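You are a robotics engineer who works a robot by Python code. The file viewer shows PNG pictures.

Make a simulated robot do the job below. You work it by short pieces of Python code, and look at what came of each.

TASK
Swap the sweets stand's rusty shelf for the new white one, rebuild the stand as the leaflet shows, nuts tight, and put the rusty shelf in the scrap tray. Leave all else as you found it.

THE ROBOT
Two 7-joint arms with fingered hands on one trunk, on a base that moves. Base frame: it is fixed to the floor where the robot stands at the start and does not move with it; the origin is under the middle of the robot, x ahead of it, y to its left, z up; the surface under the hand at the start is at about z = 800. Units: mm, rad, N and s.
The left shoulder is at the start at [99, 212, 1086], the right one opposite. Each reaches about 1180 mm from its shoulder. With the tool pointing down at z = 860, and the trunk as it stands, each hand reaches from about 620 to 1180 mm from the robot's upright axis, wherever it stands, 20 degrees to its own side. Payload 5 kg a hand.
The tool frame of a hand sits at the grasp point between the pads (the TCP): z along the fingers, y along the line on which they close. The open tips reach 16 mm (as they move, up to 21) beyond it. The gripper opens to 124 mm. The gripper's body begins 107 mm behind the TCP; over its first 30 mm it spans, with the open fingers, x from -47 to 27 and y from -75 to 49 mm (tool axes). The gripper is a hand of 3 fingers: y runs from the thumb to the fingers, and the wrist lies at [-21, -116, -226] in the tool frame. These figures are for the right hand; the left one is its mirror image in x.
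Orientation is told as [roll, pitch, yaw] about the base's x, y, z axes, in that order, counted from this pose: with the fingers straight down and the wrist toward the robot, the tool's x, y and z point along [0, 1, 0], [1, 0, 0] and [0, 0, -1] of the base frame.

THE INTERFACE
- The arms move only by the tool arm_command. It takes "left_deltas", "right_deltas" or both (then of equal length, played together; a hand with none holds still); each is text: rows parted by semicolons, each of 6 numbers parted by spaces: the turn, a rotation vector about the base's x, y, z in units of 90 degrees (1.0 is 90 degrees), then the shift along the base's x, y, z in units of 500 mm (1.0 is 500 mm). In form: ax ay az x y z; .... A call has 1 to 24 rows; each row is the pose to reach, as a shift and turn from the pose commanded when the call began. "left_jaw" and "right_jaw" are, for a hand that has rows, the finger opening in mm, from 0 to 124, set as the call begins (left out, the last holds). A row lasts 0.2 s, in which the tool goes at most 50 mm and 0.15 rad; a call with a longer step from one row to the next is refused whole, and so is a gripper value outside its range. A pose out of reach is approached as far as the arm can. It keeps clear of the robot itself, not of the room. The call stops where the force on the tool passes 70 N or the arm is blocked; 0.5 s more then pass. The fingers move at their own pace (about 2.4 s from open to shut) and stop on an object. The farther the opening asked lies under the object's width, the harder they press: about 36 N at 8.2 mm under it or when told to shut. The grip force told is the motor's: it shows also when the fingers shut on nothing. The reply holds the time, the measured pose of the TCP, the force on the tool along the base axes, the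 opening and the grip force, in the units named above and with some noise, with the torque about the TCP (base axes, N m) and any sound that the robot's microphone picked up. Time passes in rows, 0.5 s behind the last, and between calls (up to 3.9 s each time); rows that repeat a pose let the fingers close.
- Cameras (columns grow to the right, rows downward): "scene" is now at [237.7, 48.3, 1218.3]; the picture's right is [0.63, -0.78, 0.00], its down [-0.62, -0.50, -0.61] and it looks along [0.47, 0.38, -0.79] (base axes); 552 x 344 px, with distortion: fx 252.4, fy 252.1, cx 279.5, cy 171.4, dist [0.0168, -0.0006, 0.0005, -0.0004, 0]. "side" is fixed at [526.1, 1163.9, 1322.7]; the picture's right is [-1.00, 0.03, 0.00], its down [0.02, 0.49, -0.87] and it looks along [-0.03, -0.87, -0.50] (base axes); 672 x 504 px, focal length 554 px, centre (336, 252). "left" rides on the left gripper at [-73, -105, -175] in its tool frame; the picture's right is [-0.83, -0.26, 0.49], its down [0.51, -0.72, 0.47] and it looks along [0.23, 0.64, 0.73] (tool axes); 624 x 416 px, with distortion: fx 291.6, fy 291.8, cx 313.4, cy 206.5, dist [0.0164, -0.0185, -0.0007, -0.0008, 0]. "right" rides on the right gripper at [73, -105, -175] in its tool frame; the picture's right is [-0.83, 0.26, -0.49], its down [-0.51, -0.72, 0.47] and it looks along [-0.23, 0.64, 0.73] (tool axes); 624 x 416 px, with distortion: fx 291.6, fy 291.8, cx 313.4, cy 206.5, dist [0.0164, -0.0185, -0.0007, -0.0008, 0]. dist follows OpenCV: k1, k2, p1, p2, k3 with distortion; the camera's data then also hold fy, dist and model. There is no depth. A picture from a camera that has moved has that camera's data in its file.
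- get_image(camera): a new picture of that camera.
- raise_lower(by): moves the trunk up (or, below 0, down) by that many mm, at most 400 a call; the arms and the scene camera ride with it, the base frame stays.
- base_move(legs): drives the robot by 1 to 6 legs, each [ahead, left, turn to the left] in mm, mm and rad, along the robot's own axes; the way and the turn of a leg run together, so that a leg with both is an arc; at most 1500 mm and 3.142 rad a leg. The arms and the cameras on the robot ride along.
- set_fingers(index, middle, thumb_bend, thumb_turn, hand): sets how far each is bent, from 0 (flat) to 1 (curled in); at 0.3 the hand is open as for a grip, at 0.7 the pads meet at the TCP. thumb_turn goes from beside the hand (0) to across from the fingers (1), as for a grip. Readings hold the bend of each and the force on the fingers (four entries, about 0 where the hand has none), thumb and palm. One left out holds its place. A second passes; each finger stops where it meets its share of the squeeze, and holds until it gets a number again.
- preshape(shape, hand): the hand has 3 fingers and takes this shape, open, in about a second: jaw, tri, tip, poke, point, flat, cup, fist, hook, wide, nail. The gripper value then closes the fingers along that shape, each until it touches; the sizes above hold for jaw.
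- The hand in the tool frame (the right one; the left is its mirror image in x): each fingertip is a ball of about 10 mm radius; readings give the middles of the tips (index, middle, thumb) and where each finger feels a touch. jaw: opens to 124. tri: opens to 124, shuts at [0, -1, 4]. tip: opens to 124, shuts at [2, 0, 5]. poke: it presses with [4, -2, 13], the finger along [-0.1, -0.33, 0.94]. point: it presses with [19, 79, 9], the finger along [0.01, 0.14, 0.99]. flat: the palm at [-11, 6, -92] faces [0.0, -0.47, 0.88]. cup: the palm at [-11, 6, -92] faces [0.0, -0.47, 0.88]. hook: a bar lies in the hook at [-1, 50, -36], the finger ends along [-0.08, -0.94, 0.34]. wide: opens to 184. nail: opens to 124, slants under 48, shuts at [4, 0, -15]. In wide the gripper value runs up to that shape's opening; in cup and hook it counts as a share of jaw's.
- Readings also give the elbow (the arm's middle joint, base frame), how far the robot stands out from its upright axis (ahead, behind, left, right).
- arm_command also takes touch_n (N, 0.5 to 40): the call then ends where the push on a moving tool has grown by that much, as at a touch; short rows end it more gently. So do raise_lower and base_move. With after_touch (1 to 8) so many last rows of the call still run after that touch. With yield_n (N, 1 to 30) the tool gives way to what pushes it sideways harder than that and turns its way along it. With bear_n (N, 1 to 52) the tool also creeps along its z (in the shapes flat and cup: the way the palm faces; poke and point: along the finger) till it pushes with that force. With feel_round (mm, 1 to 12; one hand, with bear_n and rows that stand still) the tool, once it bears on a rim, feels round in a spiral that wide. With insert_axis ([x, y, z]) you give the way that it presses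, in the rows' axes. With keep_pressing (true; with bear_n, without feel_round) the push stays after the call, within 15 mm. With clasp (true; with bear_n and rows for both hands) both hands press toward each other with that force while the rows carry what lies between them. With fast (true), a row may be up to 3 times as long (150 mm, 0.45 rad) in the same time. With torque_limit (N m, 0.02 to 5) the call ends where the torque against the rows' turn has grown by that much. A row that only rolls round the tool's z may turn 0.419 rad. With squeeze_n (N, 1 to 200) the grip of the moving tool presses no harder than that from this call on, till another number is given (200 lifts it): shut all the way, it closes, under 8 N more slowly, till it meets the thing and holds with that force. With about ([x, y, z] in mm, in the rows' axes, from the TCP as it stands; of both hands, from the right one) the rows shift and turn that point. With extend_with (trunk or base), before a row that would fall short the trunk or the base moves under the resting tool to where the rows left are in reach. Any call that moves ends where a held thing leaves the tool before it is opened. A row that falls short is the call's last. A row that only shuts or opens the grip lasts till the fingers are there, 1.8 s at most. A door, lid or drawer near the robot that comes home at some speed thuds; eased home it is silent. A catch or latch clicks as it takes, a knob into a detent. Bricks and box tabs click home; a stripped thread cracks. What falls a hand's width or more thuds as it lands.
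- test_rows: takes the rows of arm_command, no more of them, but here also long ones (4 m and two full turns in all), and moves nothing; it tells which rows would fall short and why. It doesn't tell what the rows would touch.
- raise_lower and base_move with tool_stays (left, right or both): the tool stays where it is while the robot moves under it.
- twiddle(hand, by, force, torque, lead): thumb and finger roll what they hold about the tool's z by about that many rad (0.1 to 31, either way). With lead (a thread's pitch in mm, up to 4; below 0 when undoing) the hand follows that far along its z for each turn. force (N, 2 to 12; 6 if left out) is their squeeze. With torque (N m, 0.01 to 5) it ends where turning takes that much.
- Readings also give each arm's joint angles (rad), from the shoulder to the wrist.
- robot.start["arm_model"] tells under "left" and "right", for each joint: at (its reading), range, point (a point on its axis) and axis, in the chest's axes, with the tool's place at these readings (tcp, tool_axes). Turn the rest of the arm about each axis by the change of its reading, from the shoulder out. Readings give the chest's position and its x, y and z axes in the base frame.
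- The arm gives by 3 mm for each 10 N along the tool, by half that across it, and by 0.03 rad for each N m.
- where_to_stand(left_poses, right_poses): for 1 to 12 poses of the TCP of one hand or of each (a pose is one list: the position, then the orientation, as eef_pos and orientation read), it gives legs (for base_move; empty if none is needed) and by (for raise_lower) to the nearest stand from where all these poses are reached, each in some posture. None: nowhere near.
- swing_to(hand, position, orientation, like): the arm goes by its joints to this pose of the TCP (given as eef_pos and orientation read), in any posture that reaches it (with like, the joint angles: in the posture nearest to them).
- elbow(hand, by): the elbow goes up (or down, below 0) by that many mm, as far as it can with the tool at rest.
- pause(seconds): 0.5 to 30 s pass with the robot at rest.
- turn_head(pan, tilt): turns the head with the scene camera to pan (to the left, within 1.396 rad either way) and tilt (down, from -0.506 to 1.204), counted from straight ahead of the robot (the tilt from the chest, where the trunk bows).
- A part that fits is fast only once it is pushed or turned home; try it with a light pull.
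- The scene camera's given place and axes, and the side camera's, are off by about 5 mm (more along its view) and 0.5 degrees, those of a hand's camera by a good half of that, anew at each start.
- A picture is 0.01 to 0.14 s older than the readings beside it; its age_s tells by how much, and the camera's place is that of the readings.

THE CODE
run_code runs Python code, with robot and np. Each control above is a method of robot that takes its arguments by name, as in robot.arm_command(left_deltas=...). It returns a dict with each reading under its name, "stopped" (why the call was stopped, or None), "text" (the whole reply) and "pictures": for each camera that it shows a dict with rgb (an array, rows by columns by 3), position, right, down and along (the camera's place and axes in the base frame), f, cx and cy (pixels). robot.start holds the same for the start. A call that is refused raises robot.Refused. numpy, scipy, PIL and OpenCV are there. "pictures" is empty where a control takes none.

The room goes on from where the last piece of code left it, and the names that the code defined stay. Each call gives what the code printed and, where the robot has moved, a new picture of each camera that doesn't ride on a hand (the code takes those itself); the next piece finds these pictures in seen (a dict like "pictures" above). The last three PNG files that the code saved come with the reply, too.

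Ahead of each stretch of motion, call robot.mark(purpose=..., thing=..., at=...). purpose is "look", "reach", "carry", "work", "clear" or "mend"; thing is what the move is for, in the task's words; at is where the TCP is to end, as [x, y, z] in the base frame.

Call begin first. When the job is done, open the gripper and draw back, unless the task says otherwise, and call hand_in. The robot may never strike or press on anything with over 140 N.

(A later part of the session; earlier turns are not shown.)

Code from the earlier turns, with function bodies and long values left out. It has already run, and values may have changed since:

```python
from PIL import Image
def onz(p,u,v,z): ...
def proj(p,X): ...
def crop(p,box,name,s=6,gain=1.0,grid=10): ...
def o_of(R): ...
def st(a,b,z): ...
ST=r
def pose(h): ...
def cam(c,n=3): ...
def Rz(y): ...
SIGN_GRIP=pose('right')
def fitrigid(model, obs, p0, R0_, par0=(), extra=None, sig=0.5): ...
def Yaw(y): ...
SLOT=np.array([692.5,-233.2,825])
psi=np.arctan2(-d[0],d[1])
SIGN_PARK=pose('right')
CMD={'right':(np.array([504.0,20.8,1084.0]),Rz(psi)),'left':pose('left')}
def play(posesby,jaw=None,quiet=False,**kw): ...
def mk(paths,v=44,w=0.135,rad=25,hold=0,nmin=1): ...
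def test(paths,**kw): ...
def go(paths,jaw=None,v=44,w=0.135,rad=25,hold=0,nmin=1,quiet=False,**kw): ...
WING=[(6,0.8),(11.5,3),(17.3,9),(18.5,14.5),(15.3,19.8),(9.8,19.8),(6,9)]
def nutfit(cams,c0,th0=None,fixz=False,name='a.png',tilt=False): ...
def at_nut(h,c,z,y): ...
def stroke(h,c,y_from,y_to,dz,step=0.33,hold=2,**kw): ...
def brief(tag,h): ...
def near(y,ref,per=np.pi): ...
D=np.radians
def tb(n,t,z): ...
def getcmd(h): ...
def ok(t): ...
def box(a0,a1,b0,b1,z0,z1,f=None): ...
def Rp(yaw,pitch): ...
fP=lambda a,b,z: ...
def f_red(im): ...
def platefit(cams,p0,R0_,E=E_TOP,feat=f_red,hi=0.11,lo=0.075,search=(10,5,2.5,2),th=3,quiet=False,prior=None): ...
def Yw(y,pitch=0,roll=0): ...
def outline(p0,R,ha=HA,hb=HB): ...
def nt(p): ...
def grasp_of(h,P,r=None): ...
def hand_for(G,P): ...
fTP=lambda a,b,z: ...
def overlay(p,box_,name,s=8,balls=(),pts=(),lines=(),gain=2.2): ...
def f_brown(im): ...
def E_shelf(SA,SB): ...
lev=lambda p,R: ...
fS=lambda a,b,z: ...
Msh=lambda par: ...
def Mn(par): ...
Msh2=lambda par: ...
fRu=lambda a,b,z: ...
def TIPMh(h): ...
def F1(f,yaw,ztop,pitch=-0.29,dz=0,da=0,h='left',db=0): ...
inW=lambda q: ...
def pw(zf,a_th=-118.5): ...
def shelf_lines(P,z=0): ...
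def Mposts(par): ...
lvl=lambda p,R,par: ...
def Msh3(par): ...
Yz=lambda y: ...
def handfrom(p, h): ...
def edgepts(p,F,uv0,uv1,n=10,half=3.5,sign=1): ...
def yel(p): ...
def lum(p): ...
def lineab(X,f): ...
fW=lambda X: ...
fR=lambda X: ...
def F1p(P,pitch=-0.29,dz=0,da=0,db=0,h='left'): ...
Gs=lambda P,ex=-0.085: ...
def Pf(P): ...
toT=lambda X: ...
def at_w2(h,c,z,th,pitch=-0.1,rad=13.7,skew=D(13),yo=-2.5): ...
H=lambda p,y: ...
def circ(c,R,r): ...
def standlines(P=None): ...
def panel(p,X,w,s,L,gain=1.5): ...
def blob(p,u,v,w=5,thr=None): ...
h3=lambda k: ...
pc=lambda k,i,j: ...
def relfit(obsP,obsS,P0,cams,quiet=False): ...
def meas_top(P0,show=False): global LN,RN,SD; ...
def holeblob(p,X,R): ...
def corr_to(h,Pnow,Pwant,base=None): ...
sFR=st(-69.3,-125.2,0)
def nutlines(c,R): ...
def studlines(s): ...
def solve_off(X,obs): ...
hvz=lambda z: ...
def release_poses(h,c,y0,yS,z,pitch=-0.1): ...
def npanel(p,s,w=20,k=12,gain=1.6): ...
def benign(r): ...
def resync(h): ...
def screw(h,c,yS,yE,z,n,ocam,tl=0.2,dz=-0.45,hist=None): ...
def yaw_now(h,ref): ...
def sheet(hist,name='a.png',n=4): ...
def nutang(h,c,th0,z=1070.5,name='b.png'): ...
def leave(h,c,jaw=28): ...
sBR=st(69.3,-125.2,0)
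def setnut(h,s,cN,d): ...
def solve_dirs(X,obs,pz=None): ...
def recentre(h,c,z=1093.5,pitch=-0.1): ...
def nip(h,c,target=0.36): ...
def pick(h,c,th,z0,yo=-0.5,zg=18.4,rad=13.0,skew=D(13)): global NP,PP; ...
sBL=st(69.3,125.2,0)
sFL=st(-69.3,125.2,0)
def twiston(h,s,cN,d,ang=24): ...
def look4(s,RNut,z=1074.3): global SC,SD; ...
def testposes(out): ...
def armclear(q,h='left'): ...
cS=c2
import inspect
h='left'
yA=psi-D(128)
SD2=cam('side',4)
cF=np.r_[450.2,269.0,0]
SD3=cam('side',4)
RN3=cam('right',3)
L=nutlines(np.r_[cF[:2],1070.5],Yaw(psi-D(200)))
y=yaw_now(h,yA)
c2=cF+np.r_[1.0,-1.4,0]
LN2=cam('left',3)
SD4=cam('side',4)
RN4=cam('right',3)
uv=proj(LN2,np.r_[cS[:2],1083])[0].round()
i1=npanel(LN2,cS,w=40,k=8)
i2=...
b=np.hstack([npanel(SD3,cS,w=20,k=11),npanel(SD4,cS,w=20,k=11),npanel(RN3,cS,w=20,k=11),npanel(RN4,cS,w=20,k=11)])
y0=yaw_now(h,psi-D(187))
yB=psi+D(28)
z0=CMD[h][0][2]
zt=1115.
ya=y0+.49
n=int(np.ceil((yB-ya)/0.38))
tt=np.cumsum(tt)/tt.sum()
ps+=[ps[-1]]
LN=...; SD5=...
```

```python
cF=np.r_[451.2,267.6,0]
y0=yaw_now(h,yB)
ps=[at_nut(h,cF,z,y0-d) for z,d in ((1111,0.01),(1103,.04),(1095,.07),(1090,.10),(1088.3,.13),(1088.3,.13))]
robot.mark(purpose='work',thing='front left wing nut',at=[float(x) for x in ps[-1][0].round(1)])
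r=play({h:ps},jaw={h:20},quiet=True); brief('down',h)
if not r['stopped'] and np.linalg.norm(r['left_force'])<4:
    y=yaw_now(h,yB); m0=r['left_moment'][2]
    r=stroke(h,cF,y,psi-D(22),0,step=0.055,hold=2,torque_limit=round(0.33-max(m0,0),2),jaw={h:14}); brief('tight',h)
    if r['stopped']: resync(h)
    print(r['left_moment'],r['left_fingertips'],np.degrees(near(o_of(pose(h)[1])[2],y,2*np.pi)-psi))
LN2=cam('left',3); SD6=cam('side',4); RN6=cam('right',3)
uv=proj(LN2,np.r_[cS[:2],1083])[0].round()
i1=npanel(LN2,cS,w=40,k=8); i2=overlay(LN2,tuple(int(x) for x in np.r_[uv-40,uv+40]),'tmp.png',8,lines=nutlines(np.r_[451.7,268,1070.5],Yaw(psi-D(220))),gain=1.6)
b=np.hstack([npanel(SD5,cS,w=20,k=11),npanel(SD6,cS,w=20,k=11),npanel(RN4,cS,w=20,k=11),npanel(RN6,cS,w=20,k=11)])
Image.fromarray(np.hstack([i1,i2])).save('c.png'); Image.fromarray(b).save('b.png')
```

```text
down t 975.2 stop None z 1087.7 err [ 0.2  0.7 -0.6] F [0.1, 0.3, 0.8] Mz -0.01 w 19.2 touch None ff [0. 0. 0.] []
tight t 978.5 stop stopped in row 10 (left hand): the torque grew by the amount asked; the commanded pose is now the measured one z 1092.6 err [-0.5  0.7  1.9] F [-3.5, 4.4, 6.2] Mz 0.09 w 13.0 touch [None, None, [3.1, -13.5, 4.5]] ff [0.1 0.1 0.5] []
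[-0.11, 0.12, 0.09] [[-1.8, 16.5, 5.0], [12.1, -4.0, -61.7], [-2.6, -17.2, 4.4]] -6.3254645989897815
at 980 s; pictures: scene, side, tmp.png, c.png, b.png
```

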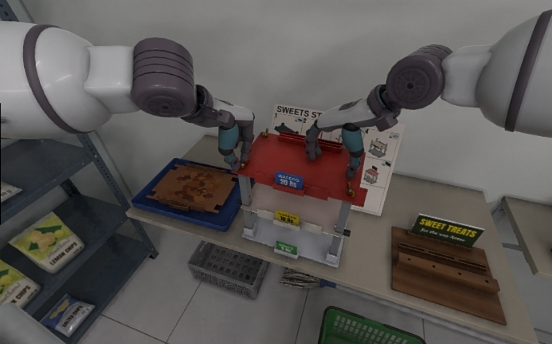

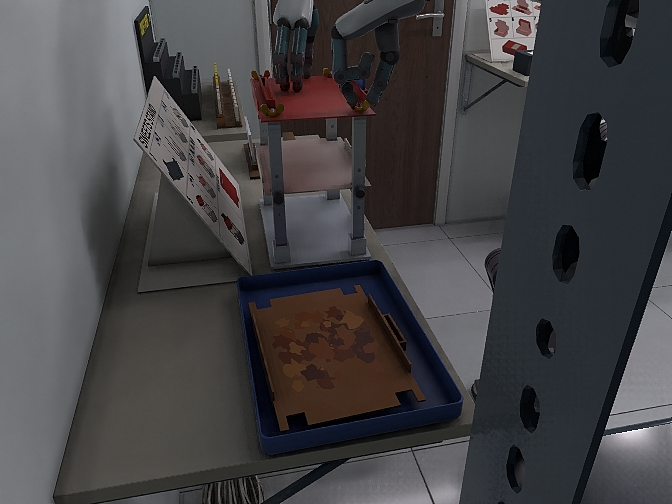

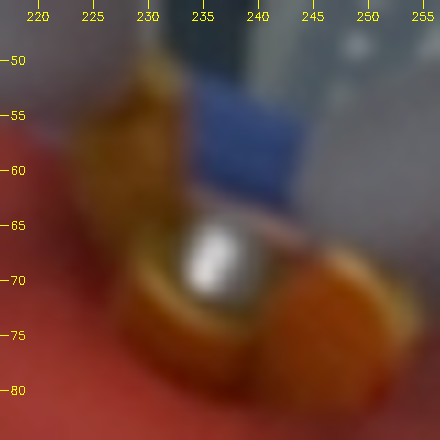

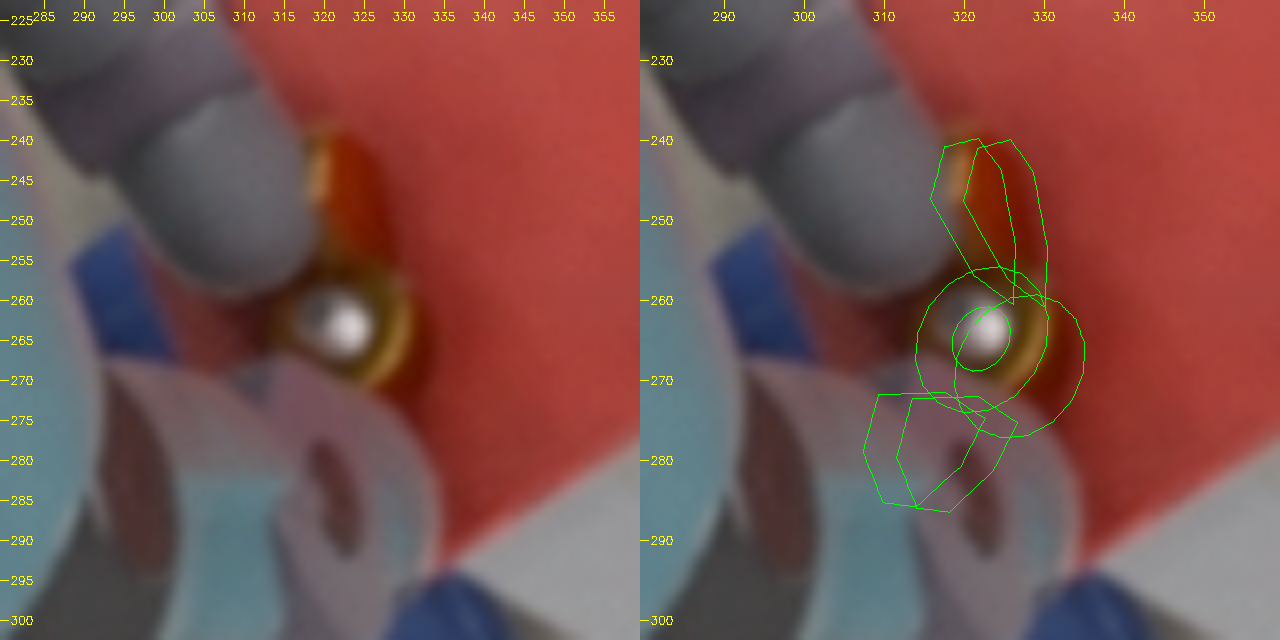

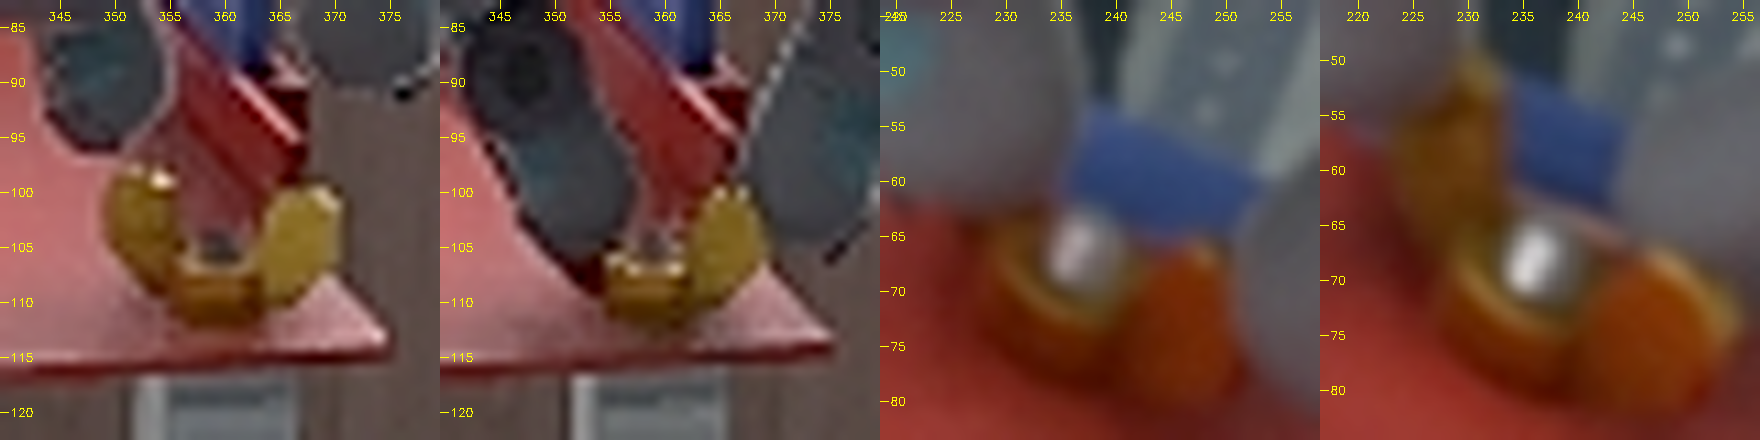

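```python
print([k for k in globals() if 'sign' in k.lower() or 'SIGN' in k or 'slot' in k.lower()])
print(SIGN_PARK, o_of(SIGN_PARK[1]) if isinstance(SIGN_PARK,tuple) else '')
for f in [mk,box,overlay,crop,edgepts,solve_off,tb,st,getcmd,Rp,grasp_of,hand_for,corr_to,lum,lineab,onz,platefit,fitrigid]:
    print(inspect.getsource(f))
```

```text
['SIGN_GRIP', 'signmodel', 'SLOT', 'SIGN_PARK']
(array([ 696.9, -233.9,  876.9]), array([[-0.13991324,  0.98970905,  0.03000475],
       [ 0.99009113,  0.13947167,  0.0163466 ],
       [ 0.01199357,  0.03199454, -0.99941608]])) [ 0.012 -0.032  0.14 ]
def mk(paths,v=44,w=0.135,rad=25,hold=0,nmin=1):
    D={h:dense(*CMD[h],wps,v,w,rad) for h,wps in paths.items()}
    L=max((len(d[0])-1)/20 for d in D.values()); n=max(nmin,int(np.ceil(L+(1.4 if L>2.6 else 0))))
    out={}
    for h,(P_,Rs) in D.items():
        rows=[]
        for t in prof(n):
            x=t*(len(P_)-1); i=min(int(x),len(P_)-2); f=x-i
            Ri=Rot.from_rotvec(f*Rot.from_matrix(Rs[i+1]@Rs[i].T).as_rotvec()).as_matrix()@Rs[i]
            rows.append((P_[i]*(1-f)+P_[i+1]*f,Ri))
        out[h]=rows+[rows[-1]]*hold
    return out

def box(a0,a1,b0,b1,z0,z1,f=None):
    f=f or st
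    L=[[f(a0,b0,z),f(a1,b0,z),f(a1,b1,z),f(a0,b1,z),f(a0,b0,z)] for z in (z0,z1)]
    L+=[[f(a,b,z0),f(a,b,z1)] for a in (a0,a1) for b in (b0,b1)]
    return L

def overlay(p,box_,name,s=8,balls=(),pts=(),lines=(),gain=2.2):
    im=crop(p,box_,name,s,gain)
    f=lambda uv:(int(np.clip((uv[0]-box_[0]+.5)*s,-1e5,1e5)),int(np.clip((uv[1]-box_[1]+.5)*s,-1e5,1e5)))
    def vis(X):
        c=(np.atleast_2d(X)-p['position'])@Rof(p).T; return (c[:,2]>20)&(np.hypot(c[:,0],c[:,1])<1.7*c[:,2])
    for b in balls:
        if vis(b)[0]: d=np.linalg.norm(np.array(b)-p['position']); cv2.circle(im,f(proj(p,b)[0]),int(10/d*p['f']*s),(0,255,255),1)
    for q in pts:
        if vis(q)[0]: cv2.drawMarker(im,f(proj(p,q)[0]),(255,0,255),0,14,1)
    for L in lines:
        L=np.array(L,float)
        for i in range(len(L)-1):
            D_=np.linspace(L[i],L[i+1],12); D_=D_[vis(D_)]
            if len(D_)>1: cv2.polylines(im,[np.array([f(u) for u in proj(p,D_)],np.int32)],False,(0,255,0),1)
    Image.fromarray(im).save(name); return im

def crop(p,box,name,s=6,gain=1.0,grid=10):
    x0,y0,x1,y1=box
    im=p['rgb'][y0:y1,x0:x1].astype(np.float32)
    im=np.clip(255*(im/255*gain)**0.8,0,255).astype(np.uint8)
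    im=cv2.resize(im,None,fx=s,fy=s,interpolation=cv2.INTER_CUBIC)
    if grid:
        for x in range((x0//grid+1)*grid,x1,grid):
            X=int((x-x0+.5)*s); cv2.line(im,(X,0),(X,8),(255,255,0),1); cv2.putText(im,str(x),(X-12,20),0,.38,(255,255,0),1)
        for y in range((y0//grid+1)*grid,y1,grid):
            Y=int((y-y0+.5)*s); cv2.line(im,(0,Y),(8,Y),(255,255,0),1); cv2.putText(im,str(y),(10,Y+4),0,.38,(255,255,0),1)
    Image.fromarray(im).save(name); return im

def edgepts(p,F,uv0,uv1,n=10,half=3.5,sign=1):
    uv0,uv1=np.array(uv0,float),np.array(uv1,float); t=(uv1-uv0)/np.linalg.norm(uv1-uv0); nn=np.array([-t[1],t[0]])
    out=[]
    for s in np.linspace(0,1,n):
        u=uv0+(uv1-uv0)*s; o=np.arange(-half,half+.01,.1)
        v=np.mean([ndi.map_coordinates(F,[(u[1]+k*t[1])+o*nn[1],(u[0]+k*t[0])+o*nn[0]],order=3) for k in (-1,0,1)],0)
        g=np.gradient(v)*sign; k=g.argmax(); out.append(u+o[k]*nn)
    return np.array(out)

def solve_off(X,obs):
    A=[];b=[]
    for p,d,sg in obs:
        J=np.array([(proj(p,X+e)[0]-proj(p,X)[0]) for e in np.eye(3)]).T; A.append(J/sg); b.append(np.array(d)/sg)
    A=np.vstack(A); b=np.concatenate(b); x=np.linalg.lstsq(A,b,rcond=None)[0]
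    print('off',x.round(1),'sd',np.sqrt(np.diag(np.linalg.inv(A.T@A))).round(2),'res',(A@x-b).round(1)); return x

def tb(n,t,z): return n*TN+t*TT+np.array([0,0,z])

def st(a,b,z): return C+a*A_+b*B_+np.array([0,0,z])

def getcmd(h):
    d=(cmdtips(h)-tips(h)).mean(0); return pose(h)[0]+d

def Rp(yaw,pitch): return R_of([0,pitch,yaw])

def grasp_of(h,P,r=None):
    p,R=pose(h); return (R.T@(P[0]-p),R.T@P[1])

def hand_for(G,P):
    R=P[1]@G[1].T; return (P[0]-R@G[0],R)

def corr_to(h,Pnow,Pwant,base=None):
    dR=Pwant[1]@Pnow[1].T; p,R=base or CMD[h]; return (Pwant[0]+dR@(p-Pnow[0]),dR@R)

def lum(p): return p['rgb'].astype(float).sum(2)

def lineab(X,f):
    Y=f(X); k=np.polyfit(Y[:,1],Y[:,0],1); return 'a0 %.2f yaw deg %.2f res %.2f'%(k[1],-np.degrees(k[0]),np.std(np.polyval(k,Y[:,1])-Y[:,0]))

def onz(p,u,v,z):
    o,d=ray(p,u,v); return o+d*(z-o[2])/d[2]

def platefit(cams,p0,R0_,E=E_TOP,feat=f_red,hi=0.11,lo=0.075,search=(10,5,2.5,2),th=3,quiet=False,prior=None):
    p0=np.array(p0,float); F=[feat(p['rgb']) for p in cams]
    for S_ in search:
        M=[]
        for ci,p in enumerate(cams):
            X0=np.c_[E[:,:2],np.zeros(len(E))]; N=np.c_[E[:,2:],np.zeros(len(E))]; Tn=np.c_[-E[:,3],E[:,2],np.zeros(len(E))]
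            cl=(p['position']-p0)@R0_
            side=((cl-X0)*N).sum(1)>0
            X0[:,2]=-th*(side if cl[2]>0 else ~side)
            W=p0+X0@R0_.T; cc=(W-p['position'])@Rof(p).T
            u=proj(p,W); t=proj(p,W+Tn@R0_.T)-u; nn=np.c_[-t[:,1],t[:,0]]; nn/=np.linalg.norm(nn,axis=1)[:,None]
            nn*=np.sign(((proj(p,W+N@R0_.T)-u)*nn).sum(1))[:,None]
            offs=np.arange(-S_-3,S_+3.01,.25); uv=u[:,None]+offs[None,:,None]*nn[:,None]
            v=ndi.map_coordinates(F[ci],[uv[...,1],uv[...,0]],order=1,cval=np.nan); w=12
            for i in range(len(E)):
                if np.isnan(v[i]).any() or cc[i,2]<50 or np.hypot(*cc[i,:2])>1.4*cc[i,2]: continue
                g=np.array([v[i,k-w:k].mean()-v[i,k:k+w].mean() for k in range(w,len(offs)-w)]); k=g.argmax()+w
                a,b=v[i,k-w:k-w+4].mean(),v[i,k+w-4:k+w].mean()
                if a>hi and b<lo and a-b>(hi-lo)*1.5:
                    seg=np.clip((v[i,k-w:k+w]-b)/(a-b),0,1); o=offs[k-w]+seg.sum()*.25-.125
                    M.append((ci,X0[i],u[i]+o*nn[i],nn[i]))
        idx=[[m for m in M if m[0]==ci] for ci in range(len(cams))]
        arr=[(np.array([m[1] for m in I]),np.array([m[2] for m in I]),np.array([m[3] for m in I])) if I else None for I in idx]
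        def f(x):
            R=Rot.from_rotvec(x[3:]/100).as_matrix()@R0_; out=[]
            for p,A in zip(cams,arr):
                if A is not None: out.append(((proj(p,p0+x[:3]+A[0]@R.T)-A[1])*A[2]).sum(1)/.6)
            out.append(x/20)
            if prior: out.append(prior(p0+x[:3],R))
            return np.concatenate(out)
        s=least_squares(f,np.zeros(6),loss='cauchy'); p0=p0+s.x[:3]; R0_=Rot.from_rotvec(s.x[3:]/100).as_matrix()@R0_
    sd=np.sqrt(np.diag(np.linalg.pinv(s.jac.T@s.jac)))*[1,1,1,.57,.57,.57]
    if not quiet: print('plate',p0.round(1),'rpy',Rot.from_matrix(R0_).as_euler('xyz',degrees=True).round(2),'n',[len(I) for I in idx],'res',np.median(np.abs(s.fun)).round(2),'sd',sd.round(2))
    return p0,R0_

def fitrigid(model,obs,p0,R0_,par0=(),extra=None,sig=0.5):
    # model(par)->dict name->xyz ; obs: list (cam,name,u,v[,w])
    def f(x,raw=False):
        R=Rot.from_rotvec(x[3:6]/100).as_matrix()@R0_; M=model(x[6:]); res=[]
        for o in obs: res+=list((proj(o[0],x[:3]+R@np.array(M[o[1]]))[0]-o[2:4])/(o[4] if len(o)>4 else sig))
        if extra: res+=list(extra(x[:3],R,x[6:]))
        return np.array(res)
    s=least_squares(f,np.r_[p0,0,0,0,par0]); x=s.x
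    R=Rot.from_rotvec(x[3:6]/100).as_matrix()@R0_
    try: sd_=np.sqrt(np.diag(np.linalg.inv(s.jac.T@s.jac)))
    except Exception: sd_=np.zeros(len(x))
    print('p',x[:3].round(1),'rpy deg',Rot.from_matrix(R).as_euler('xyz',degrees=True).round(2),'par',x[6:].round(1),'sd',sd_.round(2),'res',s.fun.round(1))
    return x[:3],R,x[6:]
at 980 s; pictures: none, as the robot has not moved
```

```python
print(SIGN_GRIP, SLOT)
SC=cam('scene',5); SD=cam('side',5)
def fr2(c,y):
    u=np.array([np.cos(y),np.sin(y),0]); v=np.array([-np.sin(y),np.cos(y),0]); c=np.r_[c[:2],0]
    return lambda a,b,z: c+a*u+b*v+np.array([0,0,z])
fS=fr2(np.array([693,-233.]),D(10.1))
Ls=box(-3,3,-79,79,812,897,f=fS)
p1=panel(SC,fS(0,0,860),55,6,Ls,gain=1.8); p2=panel(SD,fS(0,0,860),33,10,Ls,gain=1.8)
Image.fromarray(np.hstack([p1,p2])).save('a.png')
Image.fromarray(crop(SC,(255,95,415,225),'tmp.png',8,1.6)).save('b.png')
```

```text
(array([ 615.6,  169.3, 1140.9]), array([[-0.20160863,  0.97946567,  0.00097947],
       [ 0.97946616,  0.20160853,  0.00020161],
       [ 0.        ,  0.001     , -0.9999995 ]])) [ 692.5 -233.2  825. ]
at 984 s; pictures: a.png, tmp.png, b.png
```

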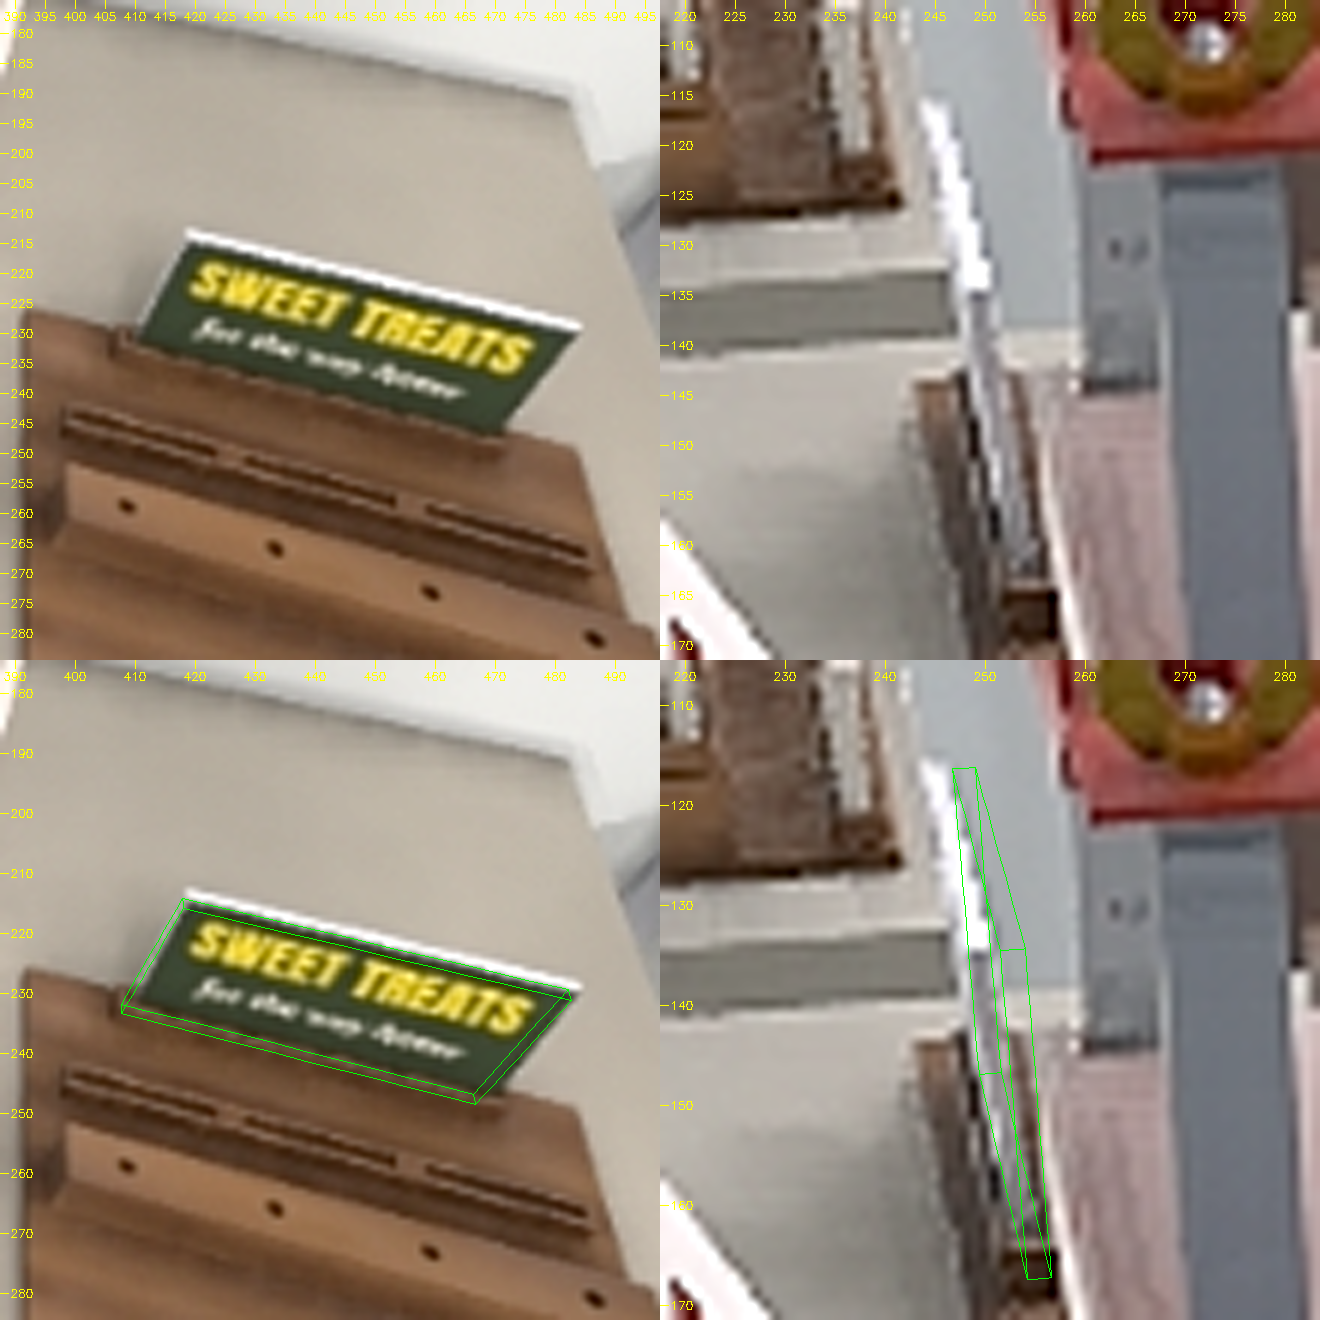

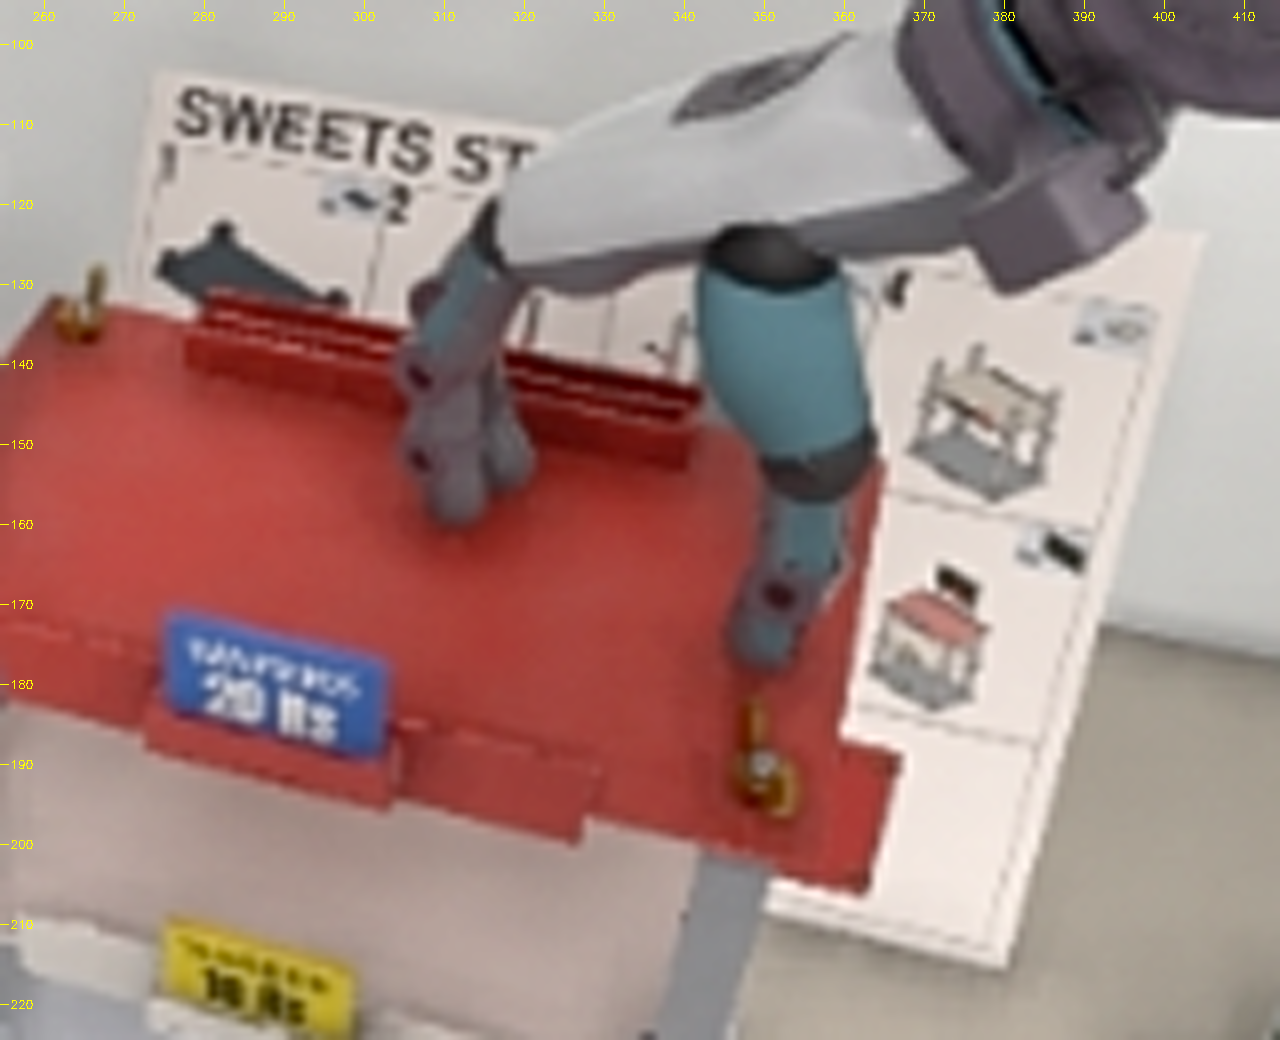

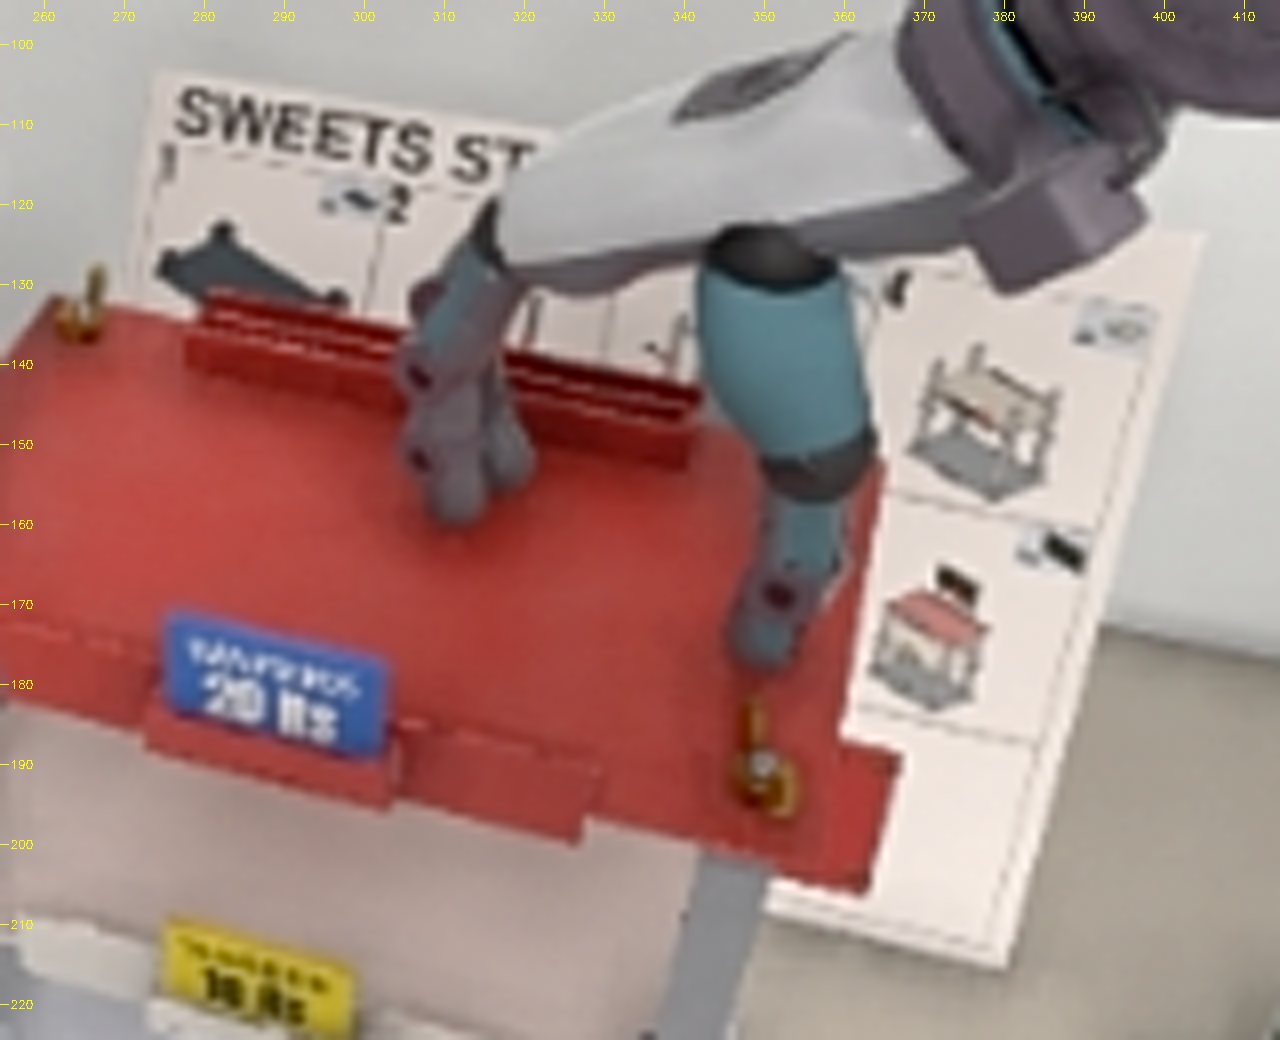

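```python
h='left'; y0=yaw_now(h,psi); z0=CMD[h][0][2]
psL=[at_nut(h,cF,z0+.5,y0+.12),at_nut(h,cF,z0+3,y0+.23),at_nut(h,cF,z0+13,y0+.28),at_nut(h,cF,z0+30,y0+.28)]
ySg=D(10.1); gS=fS(5.4,0,878)
RS=Rp(ySg,0)
pr,Rr=pose('right')
wR=[(tb(590,-190,1135),Rz(0.75)),(gS+[0,0,120],Rz(ySg+.05)),(gS+[0,0,50],RS)]
print(gS, nt(gS))
t1=testposes({'left':psL})
t2=test({'right':[(pr+[0,0,45],Rr)]+wR+[(gS,RS)],'left':[psL[-1],(np.array([400,380,1190.]),Rz(0.2))]})
t3=robot.where_to_stand(right_poses=[list(gS)+[0,0,ySg],list(st(70,0,1180))+[0,0,psi],list(st(70,0,1138))+[0,0,psi]]); print({k:v for k,v in t3.items() if k!='pictures'})
print(ok(t1),ok(t2))
```

```text
[ 698.31631717 -232.05301968  878.        ] [ 647.7 -349.2  878. ]
['every row is in reach']
['every row is in reach']
{'stopped': None, 'text': 'legs: []\nby: 0.0', 'legs': [], 'by': 0.0}
True True
at 989 s; pictures: scene, side
```

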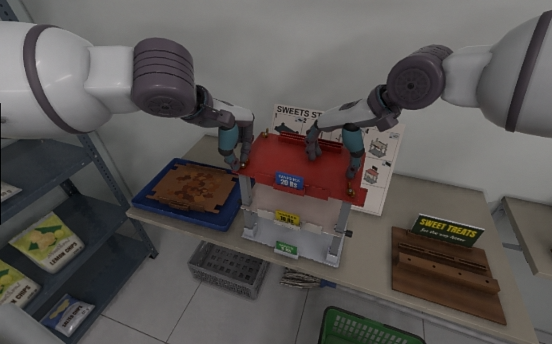

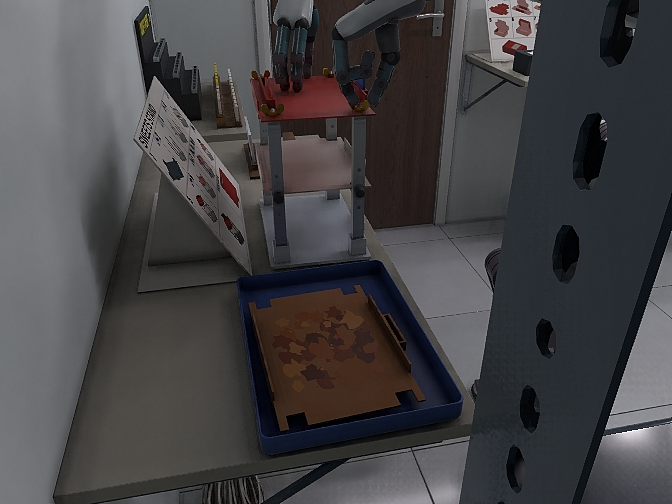

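```python
robot.mark(purpose='clear',thing='front left wing nut',at=[400,380,1190])
r=play({'left':psL},jaw={'left':28},quiet=True); brief('leave','left')
if r['stopped']: resync('left')
if benign(r):
    resync('right'); pc,Rc=CMD['right']; pr,Rr=pose('right'); print(pc,pr)
    pl,Rl=CMD['left']
    psR=[(pc+[0,0,d],Rc) for d in (6,16,34,52)]
    psL2=[(pl+np.array(d),Rl) for d in ([0,0,8],[-2,4,20],[-6,14,34],[-14,32,46])]
    r=play({'right':psR,'left':psL2},jaw={'right':86},quiet=True); brief('lift','right'); brief('lift','left')
    if r['stopped']: resync('right'); resync('left')
    if benign(r):
        P={'right':wR,'left':[(np.array([400,380,1190.]),Rz(0.2))]}
        if ok(test(P)):
            robot.mark(purpose='reach',thing='sign',at=[float(x) for x in gS.round(1)])
            r=go(P,jaw={'right':40})
            RN=cam('right',4); Image.fromarray(overlay(RN,(0,0,624,416),'tmp.png',2,lines=Ls,gain=1.5)).save('a.png')
```

```text
leave t 990.0 stop None z 1121.0 err [ 1.3 -0.3  0.4] F [-0.5, -0.5, 0.0] Mz -0.03 w 28.5 touch None ff [0.  0.1 0. ] []
[ 552.20217966   82.71595749 1074.78438349] [ 552.6   84.  1087. ]
lift t 992.2 stop None z 1127.7 err [-0.   1.2  0.9] F [-0.2, 0.1, 0.2] Mz 0.02 w 85.3 touch None ff [0. 0. 0.] []
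lift t 992.2 stop None z 1167.0 err [ 1.9 -0.5  0.4] F [-0.4, 0.2, -0.9] Mz -0.04 w 28.5 touch None ff [0.  0.  0.1] []
['every row is in reach']
t 995.3 stopped: None
left pos [399.8, 379.4, 1188.3] ori [0.001, 0.005, 0.2] err [-0.2 -0.6 -1.7] [-0.     0.005 -0.   ] F [-0.6, 1.1, -0.5] M [0.01, 0.0, 0.0] w 28.5 gf 0.1 q [2.524, 1.646, -1.775, 2.356, 1.311, -1.436, 0.864]
right pos [696.3, -229.9, 925.5] ori [0.005, 0.006, 0.175] err [-2.   2.2 -2.5] [ 0.004  0.007 -0.001] F [-1.2, 0.3, -0.5] M [0.02, 0.02, -0.01] w 37.8 gf 0.1 q [2.18, 0.799, -2.176, 1.808, 0.944, -0.756, 1.246]
at 995 s; pictures: scene, side, tmp.png, a.png
```

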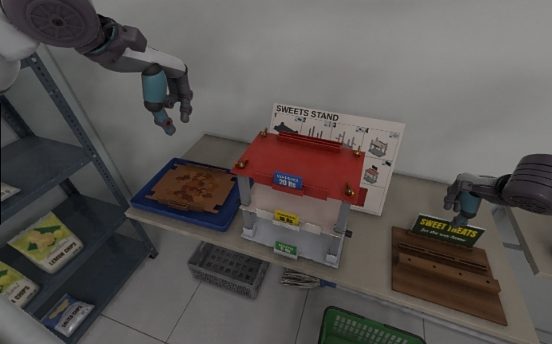

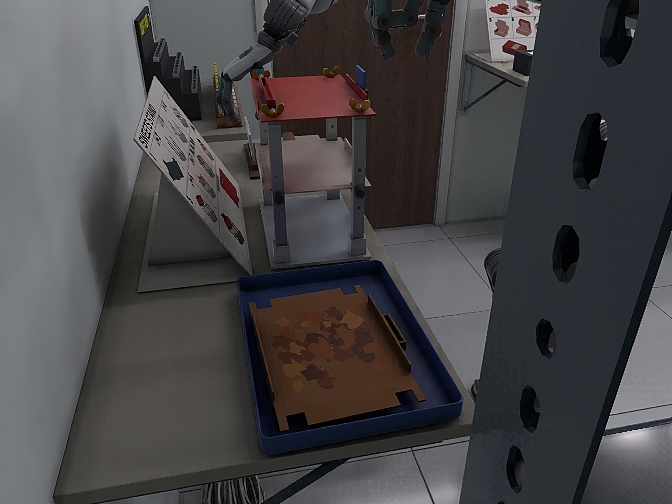

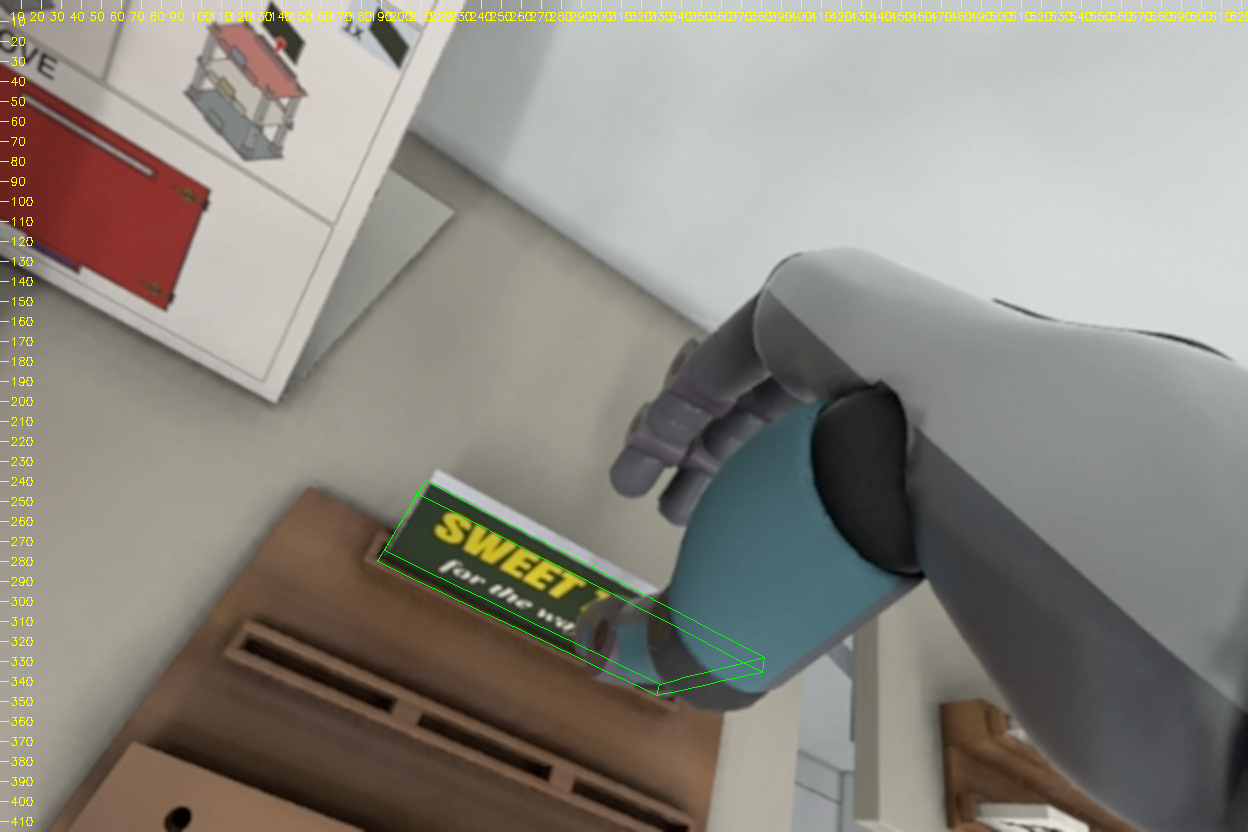

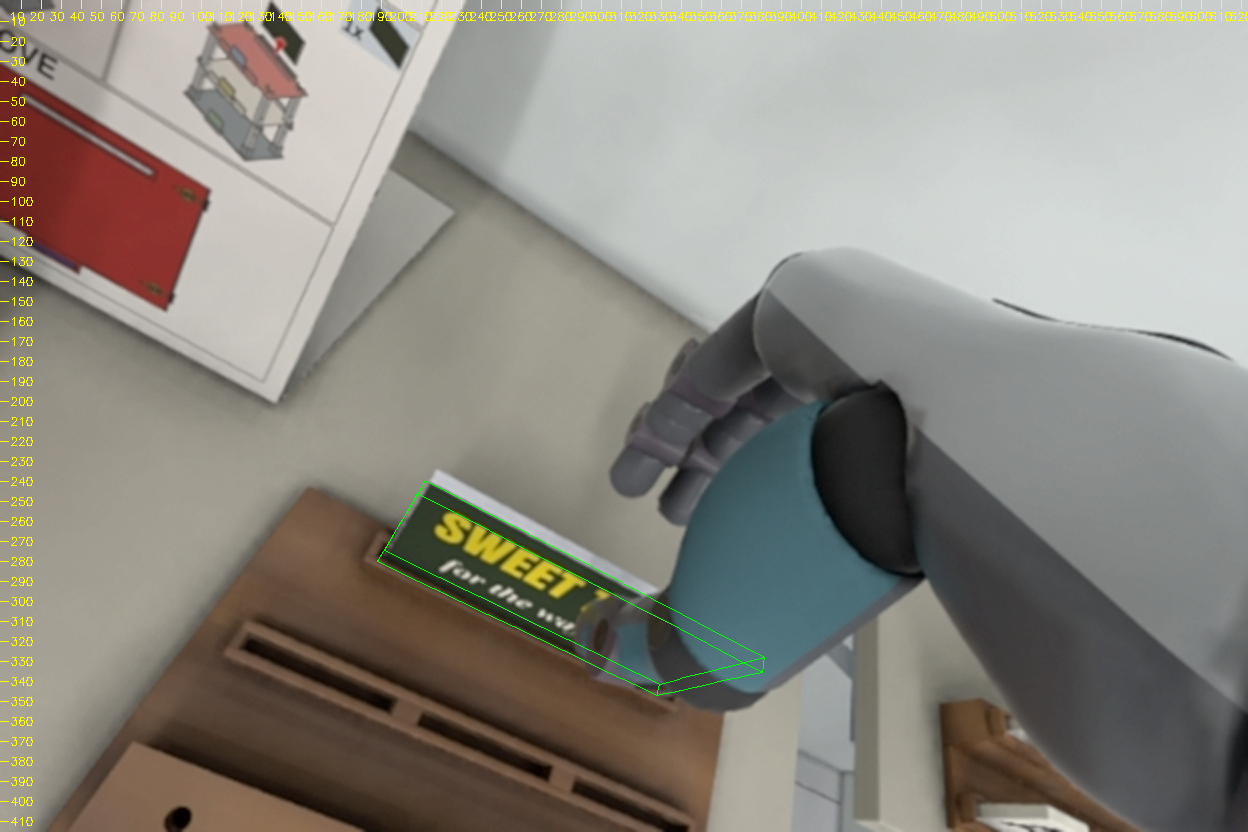

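```python
SC=cam('scene',6); SD=cam('side',6); LN=cam('left',4)
for s_,nm,th in ((sFR,'FR',27),(sBR,'BR',None),(sBL,'BL',None),(sFL,'FL',140)):
    print(nm,end=' '); nutfit([SC,SD],np.r_[s_[:2],1070.5],None if th is None else psi+D(th),fixz=False,name=None)
Lslot=box(63.5,78,-83,83,1070.5,1084.5)+box(66.5,74.5,-80,80,1084.5,1084.5)
p1=panel(SC,st(70,0,1080),45,8,Lslot,gain=1.8); p2=panel(SD,st(70,0,1080),30,12,Lslot,gain=1.8)
Image.fromarray(np.hstack([p1,p2])).save('a.png')
Image.fromarray(overlay(LN,(0,0,624,416),'tmp.png',2,lines=Lslot,gain=1.5)).save('b.png')
```

```text
FR nut [ 492.2   21.  1069.8] ab [ -68.4 -125.6 1069.8] wing deg rel stand 30.2 score -4.45 
BR nut [ 631.3   43.1 1069.5] ab [  72.4 -124.4 1069.5] wing deg rel stand 178.4 score -0.1 
BL nut [ 591.1  290.2 1069.5] ab [  69.4  125.9 1069.5] wing deg rel stand 13.8 score -3.6 
FL nut [ 452.8  268.8 1070.1] ab [ -70.5  125.3 1070.1] wing deg rel stand 151.8 score -4.98
at 995 s; pictures: a.png, tmp.png, b.png
```

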